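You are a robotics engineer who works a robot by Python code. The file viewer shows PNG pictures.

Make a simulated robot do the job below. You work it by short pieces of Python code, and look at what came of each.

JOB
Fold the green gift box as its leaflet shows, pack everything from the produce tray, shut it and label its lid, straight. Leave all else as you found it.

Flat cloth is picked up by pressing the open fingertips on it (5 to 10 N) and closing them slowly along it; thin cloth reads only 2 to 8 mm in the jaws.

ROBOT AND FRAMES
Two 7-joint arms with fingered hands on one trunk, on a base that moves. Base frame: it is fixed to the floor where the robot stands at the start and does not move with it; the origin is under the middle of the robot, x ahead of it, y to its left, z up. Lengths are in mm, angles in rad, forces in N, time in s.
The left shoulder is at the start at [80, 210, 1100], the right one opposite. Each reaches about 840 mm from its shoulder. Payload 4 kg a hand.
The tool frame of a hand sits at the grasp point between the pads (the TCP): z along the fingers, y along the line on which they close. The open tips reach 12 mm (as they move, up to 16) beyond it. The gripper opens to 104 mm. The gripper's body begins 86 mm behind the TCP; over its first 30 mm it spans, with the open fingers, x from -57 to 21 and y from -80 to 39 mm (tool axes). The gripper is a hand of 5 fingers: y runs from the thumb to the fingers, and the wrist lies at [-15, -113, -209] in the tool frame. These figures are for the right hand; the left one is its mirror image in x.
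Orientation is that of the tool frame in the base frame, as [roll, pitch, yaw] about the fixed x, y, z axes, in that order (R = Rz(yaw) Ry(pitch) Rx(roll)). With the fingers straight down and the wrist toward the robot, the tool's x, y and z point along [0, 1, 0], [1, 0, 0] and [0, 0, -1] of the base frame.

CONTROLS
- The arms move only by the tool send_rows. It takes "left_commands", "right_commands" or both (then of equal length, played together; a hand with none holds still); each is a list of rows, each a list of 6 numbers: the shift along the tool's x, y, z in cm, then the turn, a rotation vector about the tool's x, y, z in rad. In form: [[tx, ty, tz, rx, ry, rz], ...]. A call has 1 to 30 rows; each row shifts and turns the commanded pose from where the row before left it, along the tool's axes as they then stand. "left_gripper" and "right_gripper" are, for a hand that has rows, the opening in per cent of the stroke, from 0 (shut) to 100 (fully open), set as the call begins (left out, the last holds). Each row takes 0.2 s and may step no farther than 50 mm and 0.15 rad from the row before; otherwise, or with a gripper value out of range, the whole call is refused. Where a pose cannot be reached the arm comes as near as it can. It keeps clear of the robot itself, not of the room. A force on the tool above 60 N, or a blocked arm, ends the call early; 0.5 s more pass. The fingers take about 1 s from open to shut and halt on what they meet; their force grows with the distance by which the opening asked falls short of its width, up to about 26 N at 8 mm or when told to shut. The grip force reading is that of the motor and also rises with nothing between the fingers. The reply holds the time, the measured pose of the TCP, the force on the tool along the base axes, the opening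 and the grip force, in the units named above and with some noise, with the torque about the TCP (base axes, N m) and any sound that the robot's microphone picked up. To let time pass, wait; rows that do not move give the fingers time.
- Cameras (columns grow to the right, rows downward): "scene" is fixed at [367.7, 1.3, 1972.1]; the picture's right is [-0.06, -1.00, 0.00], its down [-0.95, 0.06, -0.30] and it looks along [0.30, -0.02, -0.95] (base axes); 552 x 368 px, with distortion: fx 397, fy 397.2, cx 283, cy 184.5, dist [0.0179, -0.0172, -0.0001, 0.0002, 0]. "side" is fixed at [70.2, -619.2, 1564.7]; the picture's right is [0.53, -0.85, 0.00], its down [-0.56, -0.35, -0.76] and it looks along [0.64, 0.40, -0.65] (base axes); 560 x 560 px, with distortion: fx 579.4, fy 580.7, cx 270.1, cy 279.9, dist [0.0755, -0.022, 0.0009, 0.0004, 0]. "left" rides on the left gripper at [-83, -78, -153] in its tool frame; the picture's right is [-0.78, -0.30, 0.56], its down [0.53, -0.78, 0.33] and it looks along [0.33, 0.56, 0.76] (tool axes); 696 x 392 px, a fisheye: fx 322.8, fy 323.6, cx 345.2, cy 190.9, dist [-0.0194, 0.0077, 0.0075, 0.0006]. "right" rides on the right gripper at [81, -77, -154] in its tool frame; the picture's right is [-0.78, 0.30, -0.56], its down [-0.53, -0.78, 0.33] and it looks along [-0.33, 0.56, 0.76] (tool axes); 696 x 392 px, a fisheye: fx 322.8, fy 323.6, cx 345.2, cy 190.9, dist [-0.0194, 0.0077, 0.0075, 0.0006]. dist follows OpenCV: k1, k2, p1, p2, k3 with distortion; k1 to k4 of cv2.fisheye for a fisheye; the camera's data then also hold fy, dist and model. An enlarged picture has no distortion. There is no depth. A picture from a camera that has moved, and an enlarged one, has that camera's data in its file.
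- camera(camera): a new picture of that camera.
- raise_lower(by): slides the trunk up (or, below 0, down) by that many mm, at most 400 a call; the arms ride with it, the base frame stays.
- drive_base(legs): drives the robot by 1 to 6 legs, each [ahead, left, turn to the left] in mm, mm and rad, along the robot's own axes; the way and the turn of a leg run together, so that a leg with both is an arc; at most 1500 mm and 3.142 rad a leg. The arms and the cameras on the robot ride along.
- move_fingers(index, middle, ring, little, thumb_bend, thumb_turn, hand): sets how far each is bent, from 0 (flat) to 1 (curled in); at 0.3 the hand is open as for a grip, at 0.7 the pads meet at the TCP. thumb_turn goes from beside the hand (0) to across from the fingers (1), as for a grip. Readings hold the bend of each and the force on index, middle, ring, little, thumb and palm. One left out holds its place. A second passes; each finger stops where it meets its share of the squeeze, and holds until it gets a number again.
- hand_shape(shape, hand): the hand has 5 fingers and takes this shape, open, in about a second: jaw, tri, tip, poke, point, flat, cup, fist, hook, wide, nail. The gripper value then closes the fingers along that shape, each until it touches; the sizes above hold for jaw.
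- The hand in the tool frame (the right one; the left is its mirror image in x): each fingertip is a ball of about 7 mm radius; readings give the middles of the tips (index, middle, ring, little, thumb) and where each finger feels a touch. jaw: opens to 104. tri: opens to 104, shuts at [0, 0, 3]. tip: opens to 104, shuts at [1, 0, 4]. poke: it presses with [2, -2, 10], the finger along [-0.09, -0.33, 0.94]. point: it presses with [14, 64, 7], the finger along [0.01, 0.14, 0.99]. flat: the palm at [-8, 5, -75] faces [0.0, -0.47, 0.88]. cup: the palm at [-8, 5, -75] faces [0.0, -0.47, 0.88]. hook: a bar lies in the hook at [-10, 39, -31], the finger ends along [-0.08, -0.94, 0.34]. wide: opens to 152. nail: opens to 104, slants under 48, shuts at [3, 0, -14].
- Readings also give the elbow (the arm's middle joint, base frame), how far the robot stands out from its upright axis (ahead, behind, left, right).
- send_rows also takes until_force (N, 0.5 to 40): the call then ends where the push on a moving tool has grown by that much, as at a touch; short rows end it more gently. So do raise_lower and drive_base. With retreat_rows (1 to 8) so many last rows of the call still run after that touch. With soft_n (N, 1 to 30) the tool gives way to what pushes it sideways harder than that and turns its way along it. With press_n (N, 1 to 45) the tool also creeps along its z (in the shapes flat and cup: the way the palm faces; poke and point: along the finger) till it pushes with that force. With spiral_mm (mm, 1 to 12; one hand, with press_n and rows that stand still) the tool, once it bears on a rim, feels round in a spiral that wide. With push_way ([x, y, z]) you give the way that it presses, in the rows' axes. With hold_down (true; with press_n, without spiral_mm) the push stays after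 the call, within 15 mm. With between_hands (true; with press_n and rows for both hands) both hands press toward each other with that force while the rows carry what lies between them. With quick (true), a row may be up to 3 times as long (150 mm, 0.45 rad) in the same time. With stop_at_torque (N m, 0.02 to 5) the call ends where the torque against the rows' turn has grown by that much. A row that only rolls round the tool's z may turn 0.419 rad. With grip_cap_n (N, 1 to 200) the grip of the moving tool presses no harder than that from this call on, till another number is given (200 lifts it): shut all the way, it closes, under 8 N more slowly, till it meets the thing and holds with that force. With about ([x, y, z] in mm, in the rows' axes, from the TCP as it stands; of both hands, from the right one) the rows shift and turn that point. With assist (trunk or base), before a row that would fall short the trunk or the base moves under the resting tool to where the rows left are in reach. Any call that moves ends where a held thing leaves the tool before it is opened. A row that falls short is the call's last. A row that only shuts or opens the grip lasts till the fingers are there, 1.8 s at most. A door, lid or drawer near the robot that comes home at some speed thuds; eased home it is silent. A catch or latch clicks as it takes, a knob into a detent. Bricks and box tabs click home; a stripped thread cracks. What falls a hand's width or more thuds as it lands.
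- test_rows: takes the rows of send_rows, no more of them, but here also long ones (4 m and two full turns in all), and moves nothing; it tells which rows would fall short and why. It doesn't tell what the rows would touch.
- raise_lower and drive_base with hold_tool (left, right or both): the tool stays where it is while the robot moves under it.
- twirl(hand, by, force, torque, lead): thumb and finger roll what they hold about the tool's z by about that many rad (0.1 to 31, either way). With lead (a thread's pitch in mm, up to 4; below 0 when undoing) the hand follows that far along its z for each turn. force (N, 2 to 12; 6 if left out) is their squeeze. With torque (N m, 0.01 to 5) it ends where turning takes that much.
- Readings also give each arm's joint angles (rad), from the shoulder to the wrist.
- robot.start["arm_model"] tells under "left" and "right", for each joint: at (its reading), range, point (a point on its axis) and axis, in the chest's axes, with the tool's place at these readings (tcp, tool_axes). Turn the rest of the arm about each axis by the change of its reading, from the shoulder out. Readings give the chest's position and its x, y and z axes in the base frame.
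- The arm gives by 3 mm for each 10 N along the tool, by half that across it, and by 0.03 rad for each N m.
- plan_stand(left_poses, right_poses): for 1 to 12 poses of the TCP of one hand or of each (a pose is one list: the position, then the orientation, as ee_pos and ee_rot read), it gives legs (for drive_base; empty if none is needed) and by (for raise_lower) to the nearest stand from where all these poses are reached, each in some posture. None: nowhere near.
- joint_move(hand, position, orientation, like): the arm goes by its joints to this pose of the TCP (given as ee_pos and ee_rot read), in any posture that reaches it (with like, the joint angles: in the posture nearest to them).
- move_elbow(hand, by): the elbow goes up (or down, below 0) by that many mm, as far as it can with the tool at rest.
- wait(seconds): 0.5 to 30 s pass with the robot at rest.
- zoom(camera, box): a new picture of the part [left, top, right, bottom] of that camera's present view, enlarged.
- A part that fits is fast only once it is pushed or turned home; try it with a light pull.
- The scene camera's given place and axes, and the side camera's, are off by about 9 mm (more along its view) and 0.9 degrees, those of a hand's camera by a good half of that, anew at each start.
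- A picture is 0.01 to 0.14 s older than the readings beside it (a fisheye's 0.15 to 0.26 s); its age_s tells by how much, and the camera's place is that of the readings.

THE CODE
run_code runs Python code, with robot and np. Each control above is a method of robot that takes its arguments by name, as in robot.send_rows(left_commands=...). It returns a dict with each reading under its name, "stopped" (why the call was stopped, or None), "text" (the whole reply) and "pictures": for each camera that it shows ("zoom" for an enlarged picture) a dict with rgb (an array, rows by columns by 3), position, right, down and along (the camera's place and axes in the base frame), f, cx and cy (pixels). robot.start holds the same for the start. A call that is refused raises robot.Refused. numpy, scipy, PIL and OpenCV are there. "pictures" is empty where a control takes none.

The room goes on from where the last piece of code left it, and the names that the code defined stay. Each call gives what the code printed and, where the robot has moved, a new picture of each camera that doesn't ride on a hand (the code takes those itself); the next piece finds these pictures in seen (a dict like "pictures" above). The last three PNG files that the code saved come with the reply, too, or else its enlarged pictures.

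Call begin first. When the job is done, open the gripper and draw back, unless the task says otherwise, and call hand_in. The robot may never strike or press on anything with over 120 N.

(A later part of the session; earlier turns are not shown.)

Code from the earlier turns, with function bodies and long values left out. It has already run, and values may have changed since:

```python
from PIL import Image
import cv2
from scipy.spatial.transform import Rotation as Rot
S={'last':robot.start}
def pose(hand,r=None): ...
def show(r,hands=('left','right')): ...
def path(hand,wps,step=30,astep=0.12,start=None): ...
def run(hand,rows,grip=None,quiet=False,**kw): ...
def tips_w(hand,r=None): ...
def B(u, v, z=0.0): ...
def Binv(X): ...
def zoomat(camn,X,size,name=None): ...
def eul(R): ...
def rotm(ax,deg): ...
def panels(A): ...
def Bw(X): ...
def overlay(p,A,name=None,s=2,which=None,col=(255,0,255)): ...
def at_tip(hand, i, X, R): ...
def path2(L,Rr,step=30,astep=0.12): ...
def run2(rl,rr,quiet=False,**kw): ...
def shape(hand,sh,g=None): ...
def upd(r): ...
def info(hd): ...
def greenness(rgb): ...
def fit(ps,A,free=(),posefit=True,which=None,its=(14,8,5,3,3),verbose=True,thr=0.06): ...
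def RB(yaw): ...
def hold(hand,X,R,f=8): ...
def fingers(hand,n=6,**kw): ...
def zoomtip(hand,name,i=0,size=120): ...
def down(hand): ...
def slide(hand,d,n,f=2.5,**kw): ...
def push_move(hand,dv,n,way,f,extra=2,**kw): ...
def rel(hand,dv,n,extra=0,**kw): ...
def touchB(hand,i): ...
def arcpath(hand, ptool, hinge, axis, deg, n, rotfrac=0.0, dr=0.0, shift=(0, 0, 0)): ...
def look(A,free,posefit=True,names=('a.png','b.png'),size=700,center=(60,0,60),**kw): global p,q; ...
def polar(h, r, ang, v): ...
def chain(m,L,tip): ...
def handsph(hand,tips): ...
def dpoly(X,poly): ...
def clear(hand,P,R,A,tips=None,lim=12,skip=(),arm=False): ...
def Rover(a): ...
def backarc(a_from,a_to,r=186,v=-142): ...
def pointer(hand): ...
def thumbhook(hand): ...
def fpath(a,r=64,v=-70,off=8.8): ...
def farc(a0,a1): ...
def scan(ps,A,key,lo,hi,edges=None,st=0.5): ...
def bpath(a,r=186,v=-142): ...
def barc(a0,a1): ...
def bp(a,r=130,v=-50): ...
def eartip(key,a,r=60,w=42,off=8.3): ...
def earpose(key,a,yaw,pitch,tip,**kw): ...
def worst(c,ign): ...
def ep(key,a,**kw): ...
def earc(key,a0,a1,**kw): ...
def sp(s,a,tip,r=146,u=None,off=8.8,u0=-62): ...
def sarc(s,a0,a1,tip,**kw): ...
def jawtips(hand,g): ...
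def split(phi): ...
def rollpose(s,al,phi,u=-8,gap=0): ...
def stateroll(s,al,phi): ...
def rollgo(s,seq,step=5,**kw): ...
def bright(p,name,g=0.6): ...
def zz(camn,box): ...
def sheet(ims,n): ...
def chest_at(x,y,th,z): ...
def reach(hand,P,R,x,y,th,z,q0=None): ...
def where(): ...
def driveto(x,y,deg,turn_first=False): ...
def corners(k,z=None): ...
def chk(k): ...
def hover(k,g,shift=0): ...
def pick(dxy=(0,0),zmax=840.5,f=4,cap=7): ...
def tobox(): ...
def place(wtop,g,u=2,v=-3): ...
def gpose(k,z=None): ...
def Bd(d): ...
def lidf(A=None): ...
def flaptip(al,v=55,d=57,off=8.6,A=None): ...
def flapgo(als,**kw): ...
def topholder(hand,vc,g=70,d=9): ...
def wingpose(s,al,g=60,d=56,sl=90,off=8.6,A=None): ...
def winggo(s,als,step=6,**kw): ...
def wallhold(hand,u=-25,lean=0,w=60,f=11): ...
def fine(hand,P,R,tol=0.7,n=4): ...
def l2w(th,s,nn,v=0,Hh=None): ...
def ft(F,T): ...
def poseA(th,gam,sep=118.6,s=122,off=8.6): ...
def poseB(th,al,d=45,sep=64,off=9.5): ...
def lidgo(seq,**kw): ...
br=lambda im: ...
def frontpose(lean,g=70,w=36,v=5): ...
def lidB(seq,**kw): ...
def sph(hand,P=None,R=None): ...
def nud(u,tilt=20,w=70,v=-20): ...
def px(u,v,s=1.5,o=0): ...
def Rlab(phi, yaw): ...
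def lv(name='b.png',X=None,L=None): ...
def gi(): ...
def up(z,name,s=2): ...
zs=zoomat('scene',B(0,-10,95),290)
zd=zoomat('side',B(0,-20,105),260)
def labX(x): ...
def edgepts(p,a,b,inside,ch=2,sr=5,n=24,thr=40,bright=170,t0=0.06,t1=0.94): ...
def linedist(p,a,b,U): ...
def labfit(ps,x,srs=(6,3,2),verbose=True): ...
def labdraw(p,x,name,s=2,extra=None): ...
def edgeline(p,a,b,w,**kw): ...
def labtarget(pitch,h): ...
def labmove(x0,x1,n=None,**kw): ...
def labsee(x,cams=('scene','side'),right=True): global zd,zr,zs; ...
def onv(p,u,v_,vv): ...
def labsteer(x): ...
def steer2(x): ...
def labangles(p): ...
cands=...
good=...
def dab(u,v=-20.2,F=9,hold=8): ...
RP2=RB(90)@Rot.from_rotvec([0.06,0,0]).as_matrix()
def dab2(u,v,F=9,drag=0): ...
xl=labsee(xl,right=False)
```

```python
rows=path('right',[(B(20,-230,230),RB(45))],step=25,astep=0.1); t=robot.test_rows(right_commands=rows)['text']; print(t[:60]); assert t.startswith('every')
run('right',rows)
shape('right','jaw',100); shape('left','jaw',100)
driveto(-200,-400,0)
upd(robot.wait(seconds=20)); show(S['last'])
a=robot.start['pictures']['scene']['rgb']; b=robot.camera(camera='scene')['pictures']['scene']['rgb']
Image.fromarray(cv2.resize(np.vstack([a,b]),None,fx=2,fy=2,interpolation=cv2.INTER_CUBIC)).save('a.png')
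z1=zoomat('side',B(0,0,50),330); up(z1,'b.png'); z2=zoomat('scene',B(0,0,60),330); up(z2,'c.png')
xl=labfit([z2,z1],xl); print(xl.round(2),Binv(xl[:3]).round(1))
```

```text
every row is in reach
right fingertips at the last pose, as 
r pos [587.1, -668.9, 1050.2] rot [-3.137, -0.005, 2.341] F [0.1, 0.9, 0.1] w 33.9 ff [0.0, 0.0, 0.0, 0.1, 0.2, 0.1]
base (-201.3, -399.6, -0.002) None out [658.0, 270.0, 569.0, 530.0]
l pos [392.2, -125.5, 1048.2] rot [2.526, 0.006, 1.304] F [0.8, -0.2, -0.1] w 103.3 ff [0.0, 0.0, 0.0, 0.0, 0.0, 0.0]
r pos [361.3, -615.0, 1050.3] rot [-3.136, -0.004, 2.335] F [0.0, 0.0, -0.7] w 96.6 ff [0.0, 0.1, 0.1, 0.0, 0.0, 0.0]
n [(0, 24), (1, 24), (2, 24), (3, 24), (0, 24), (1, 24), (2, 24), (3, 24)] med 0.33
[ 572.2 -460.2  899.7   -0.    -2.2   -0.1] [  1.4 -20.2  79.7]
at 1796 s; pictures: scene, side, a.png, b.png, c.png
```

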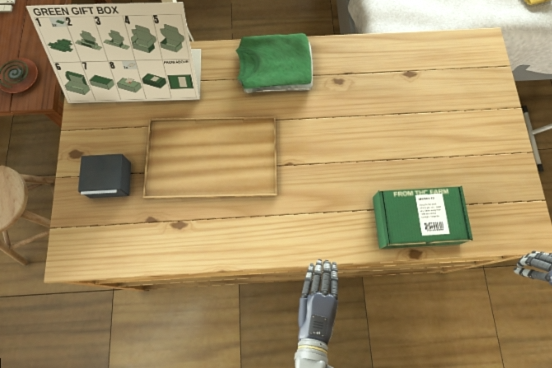

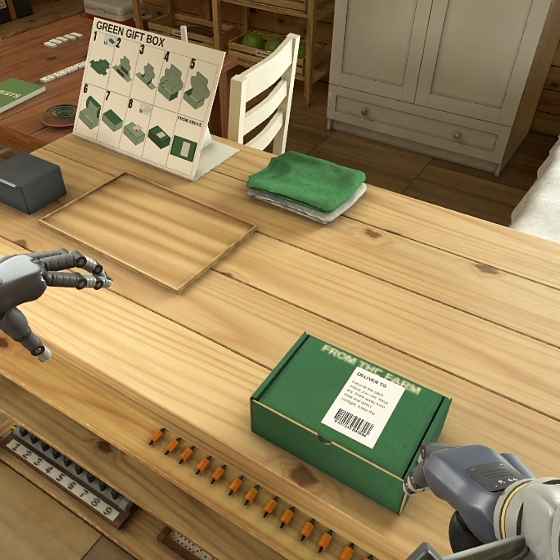

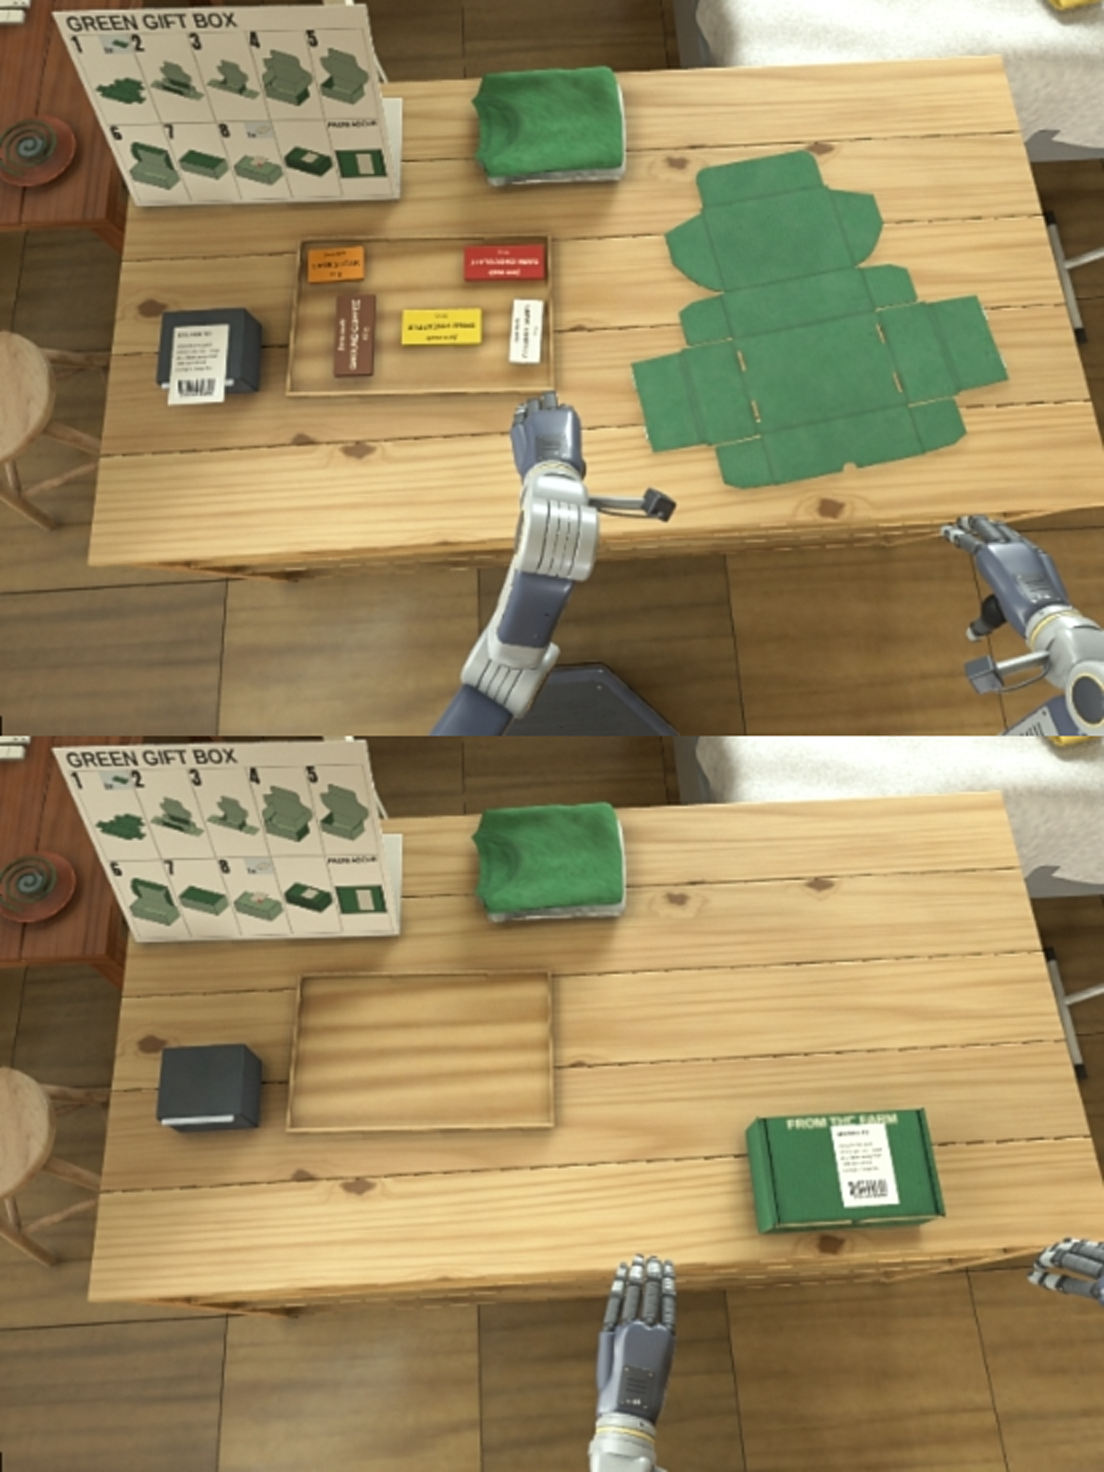

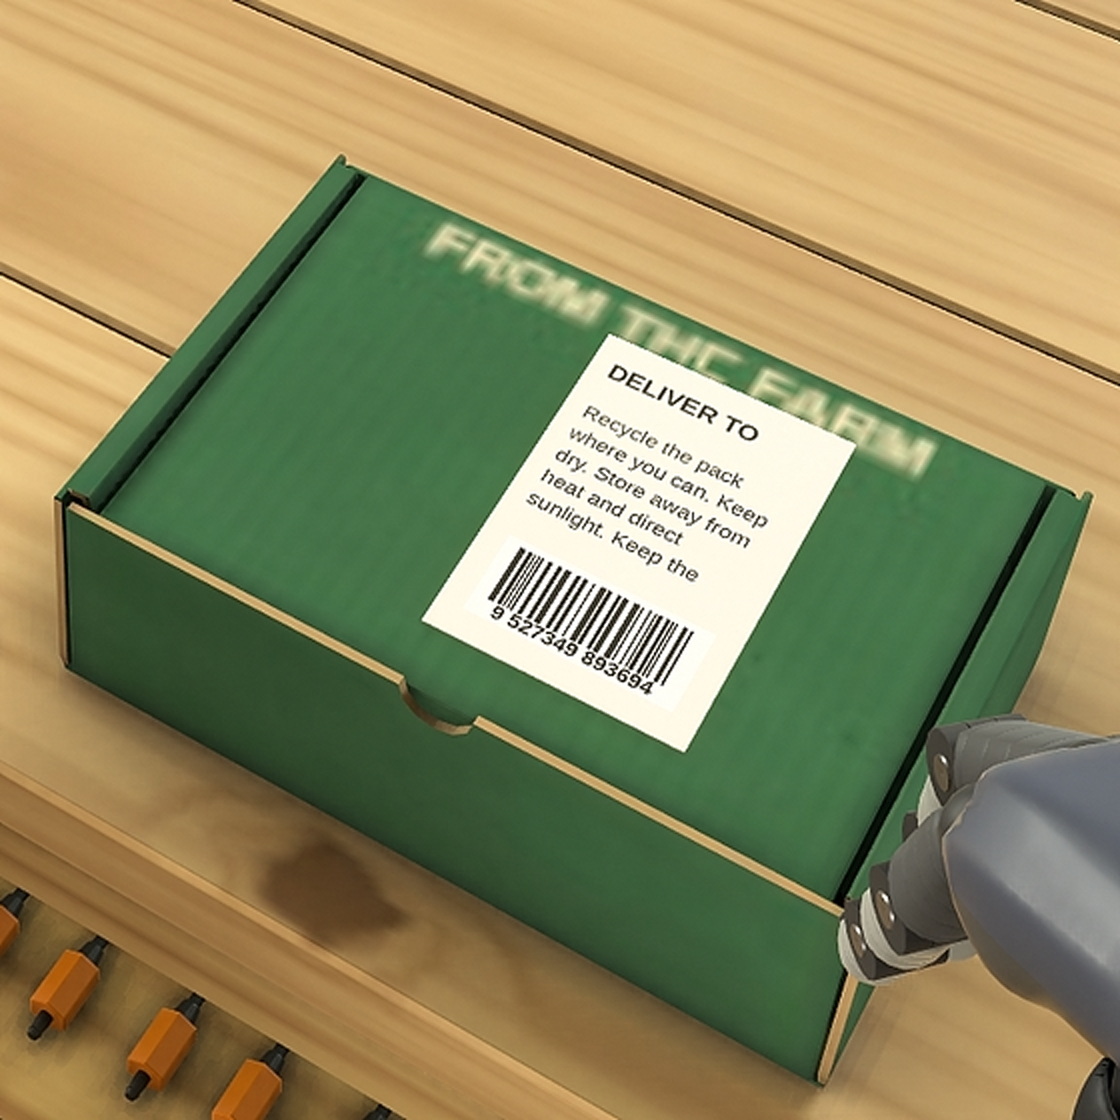

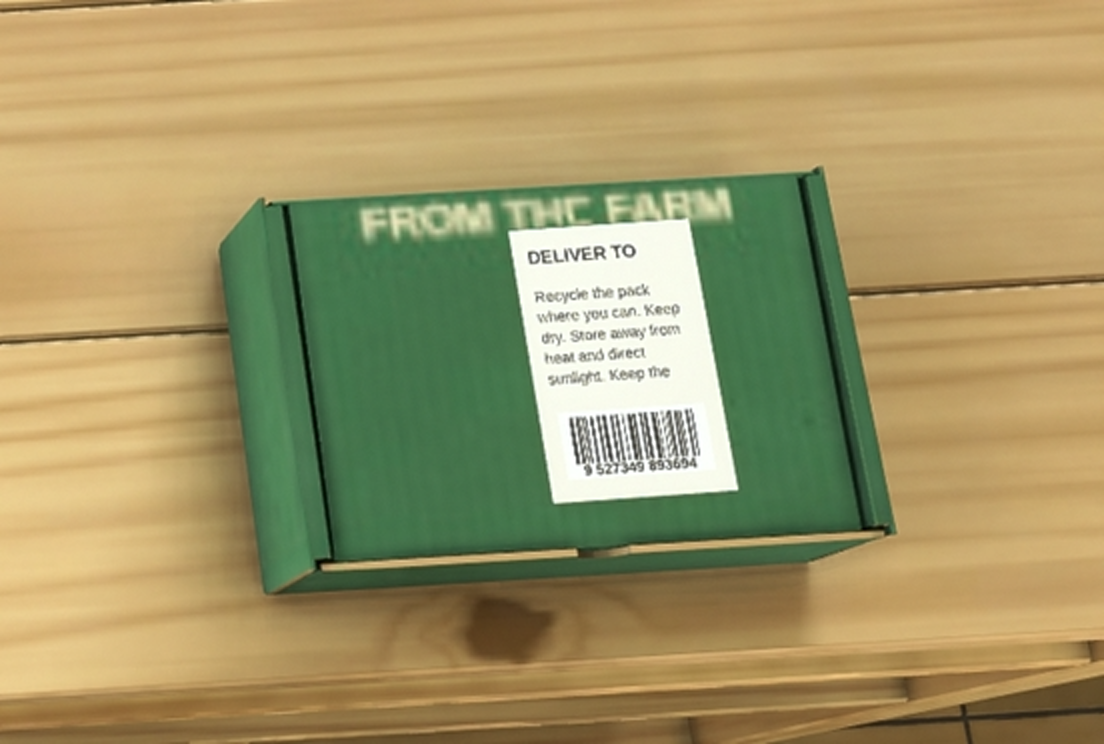

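Request:
hand_in()

```text
Handed in.
```

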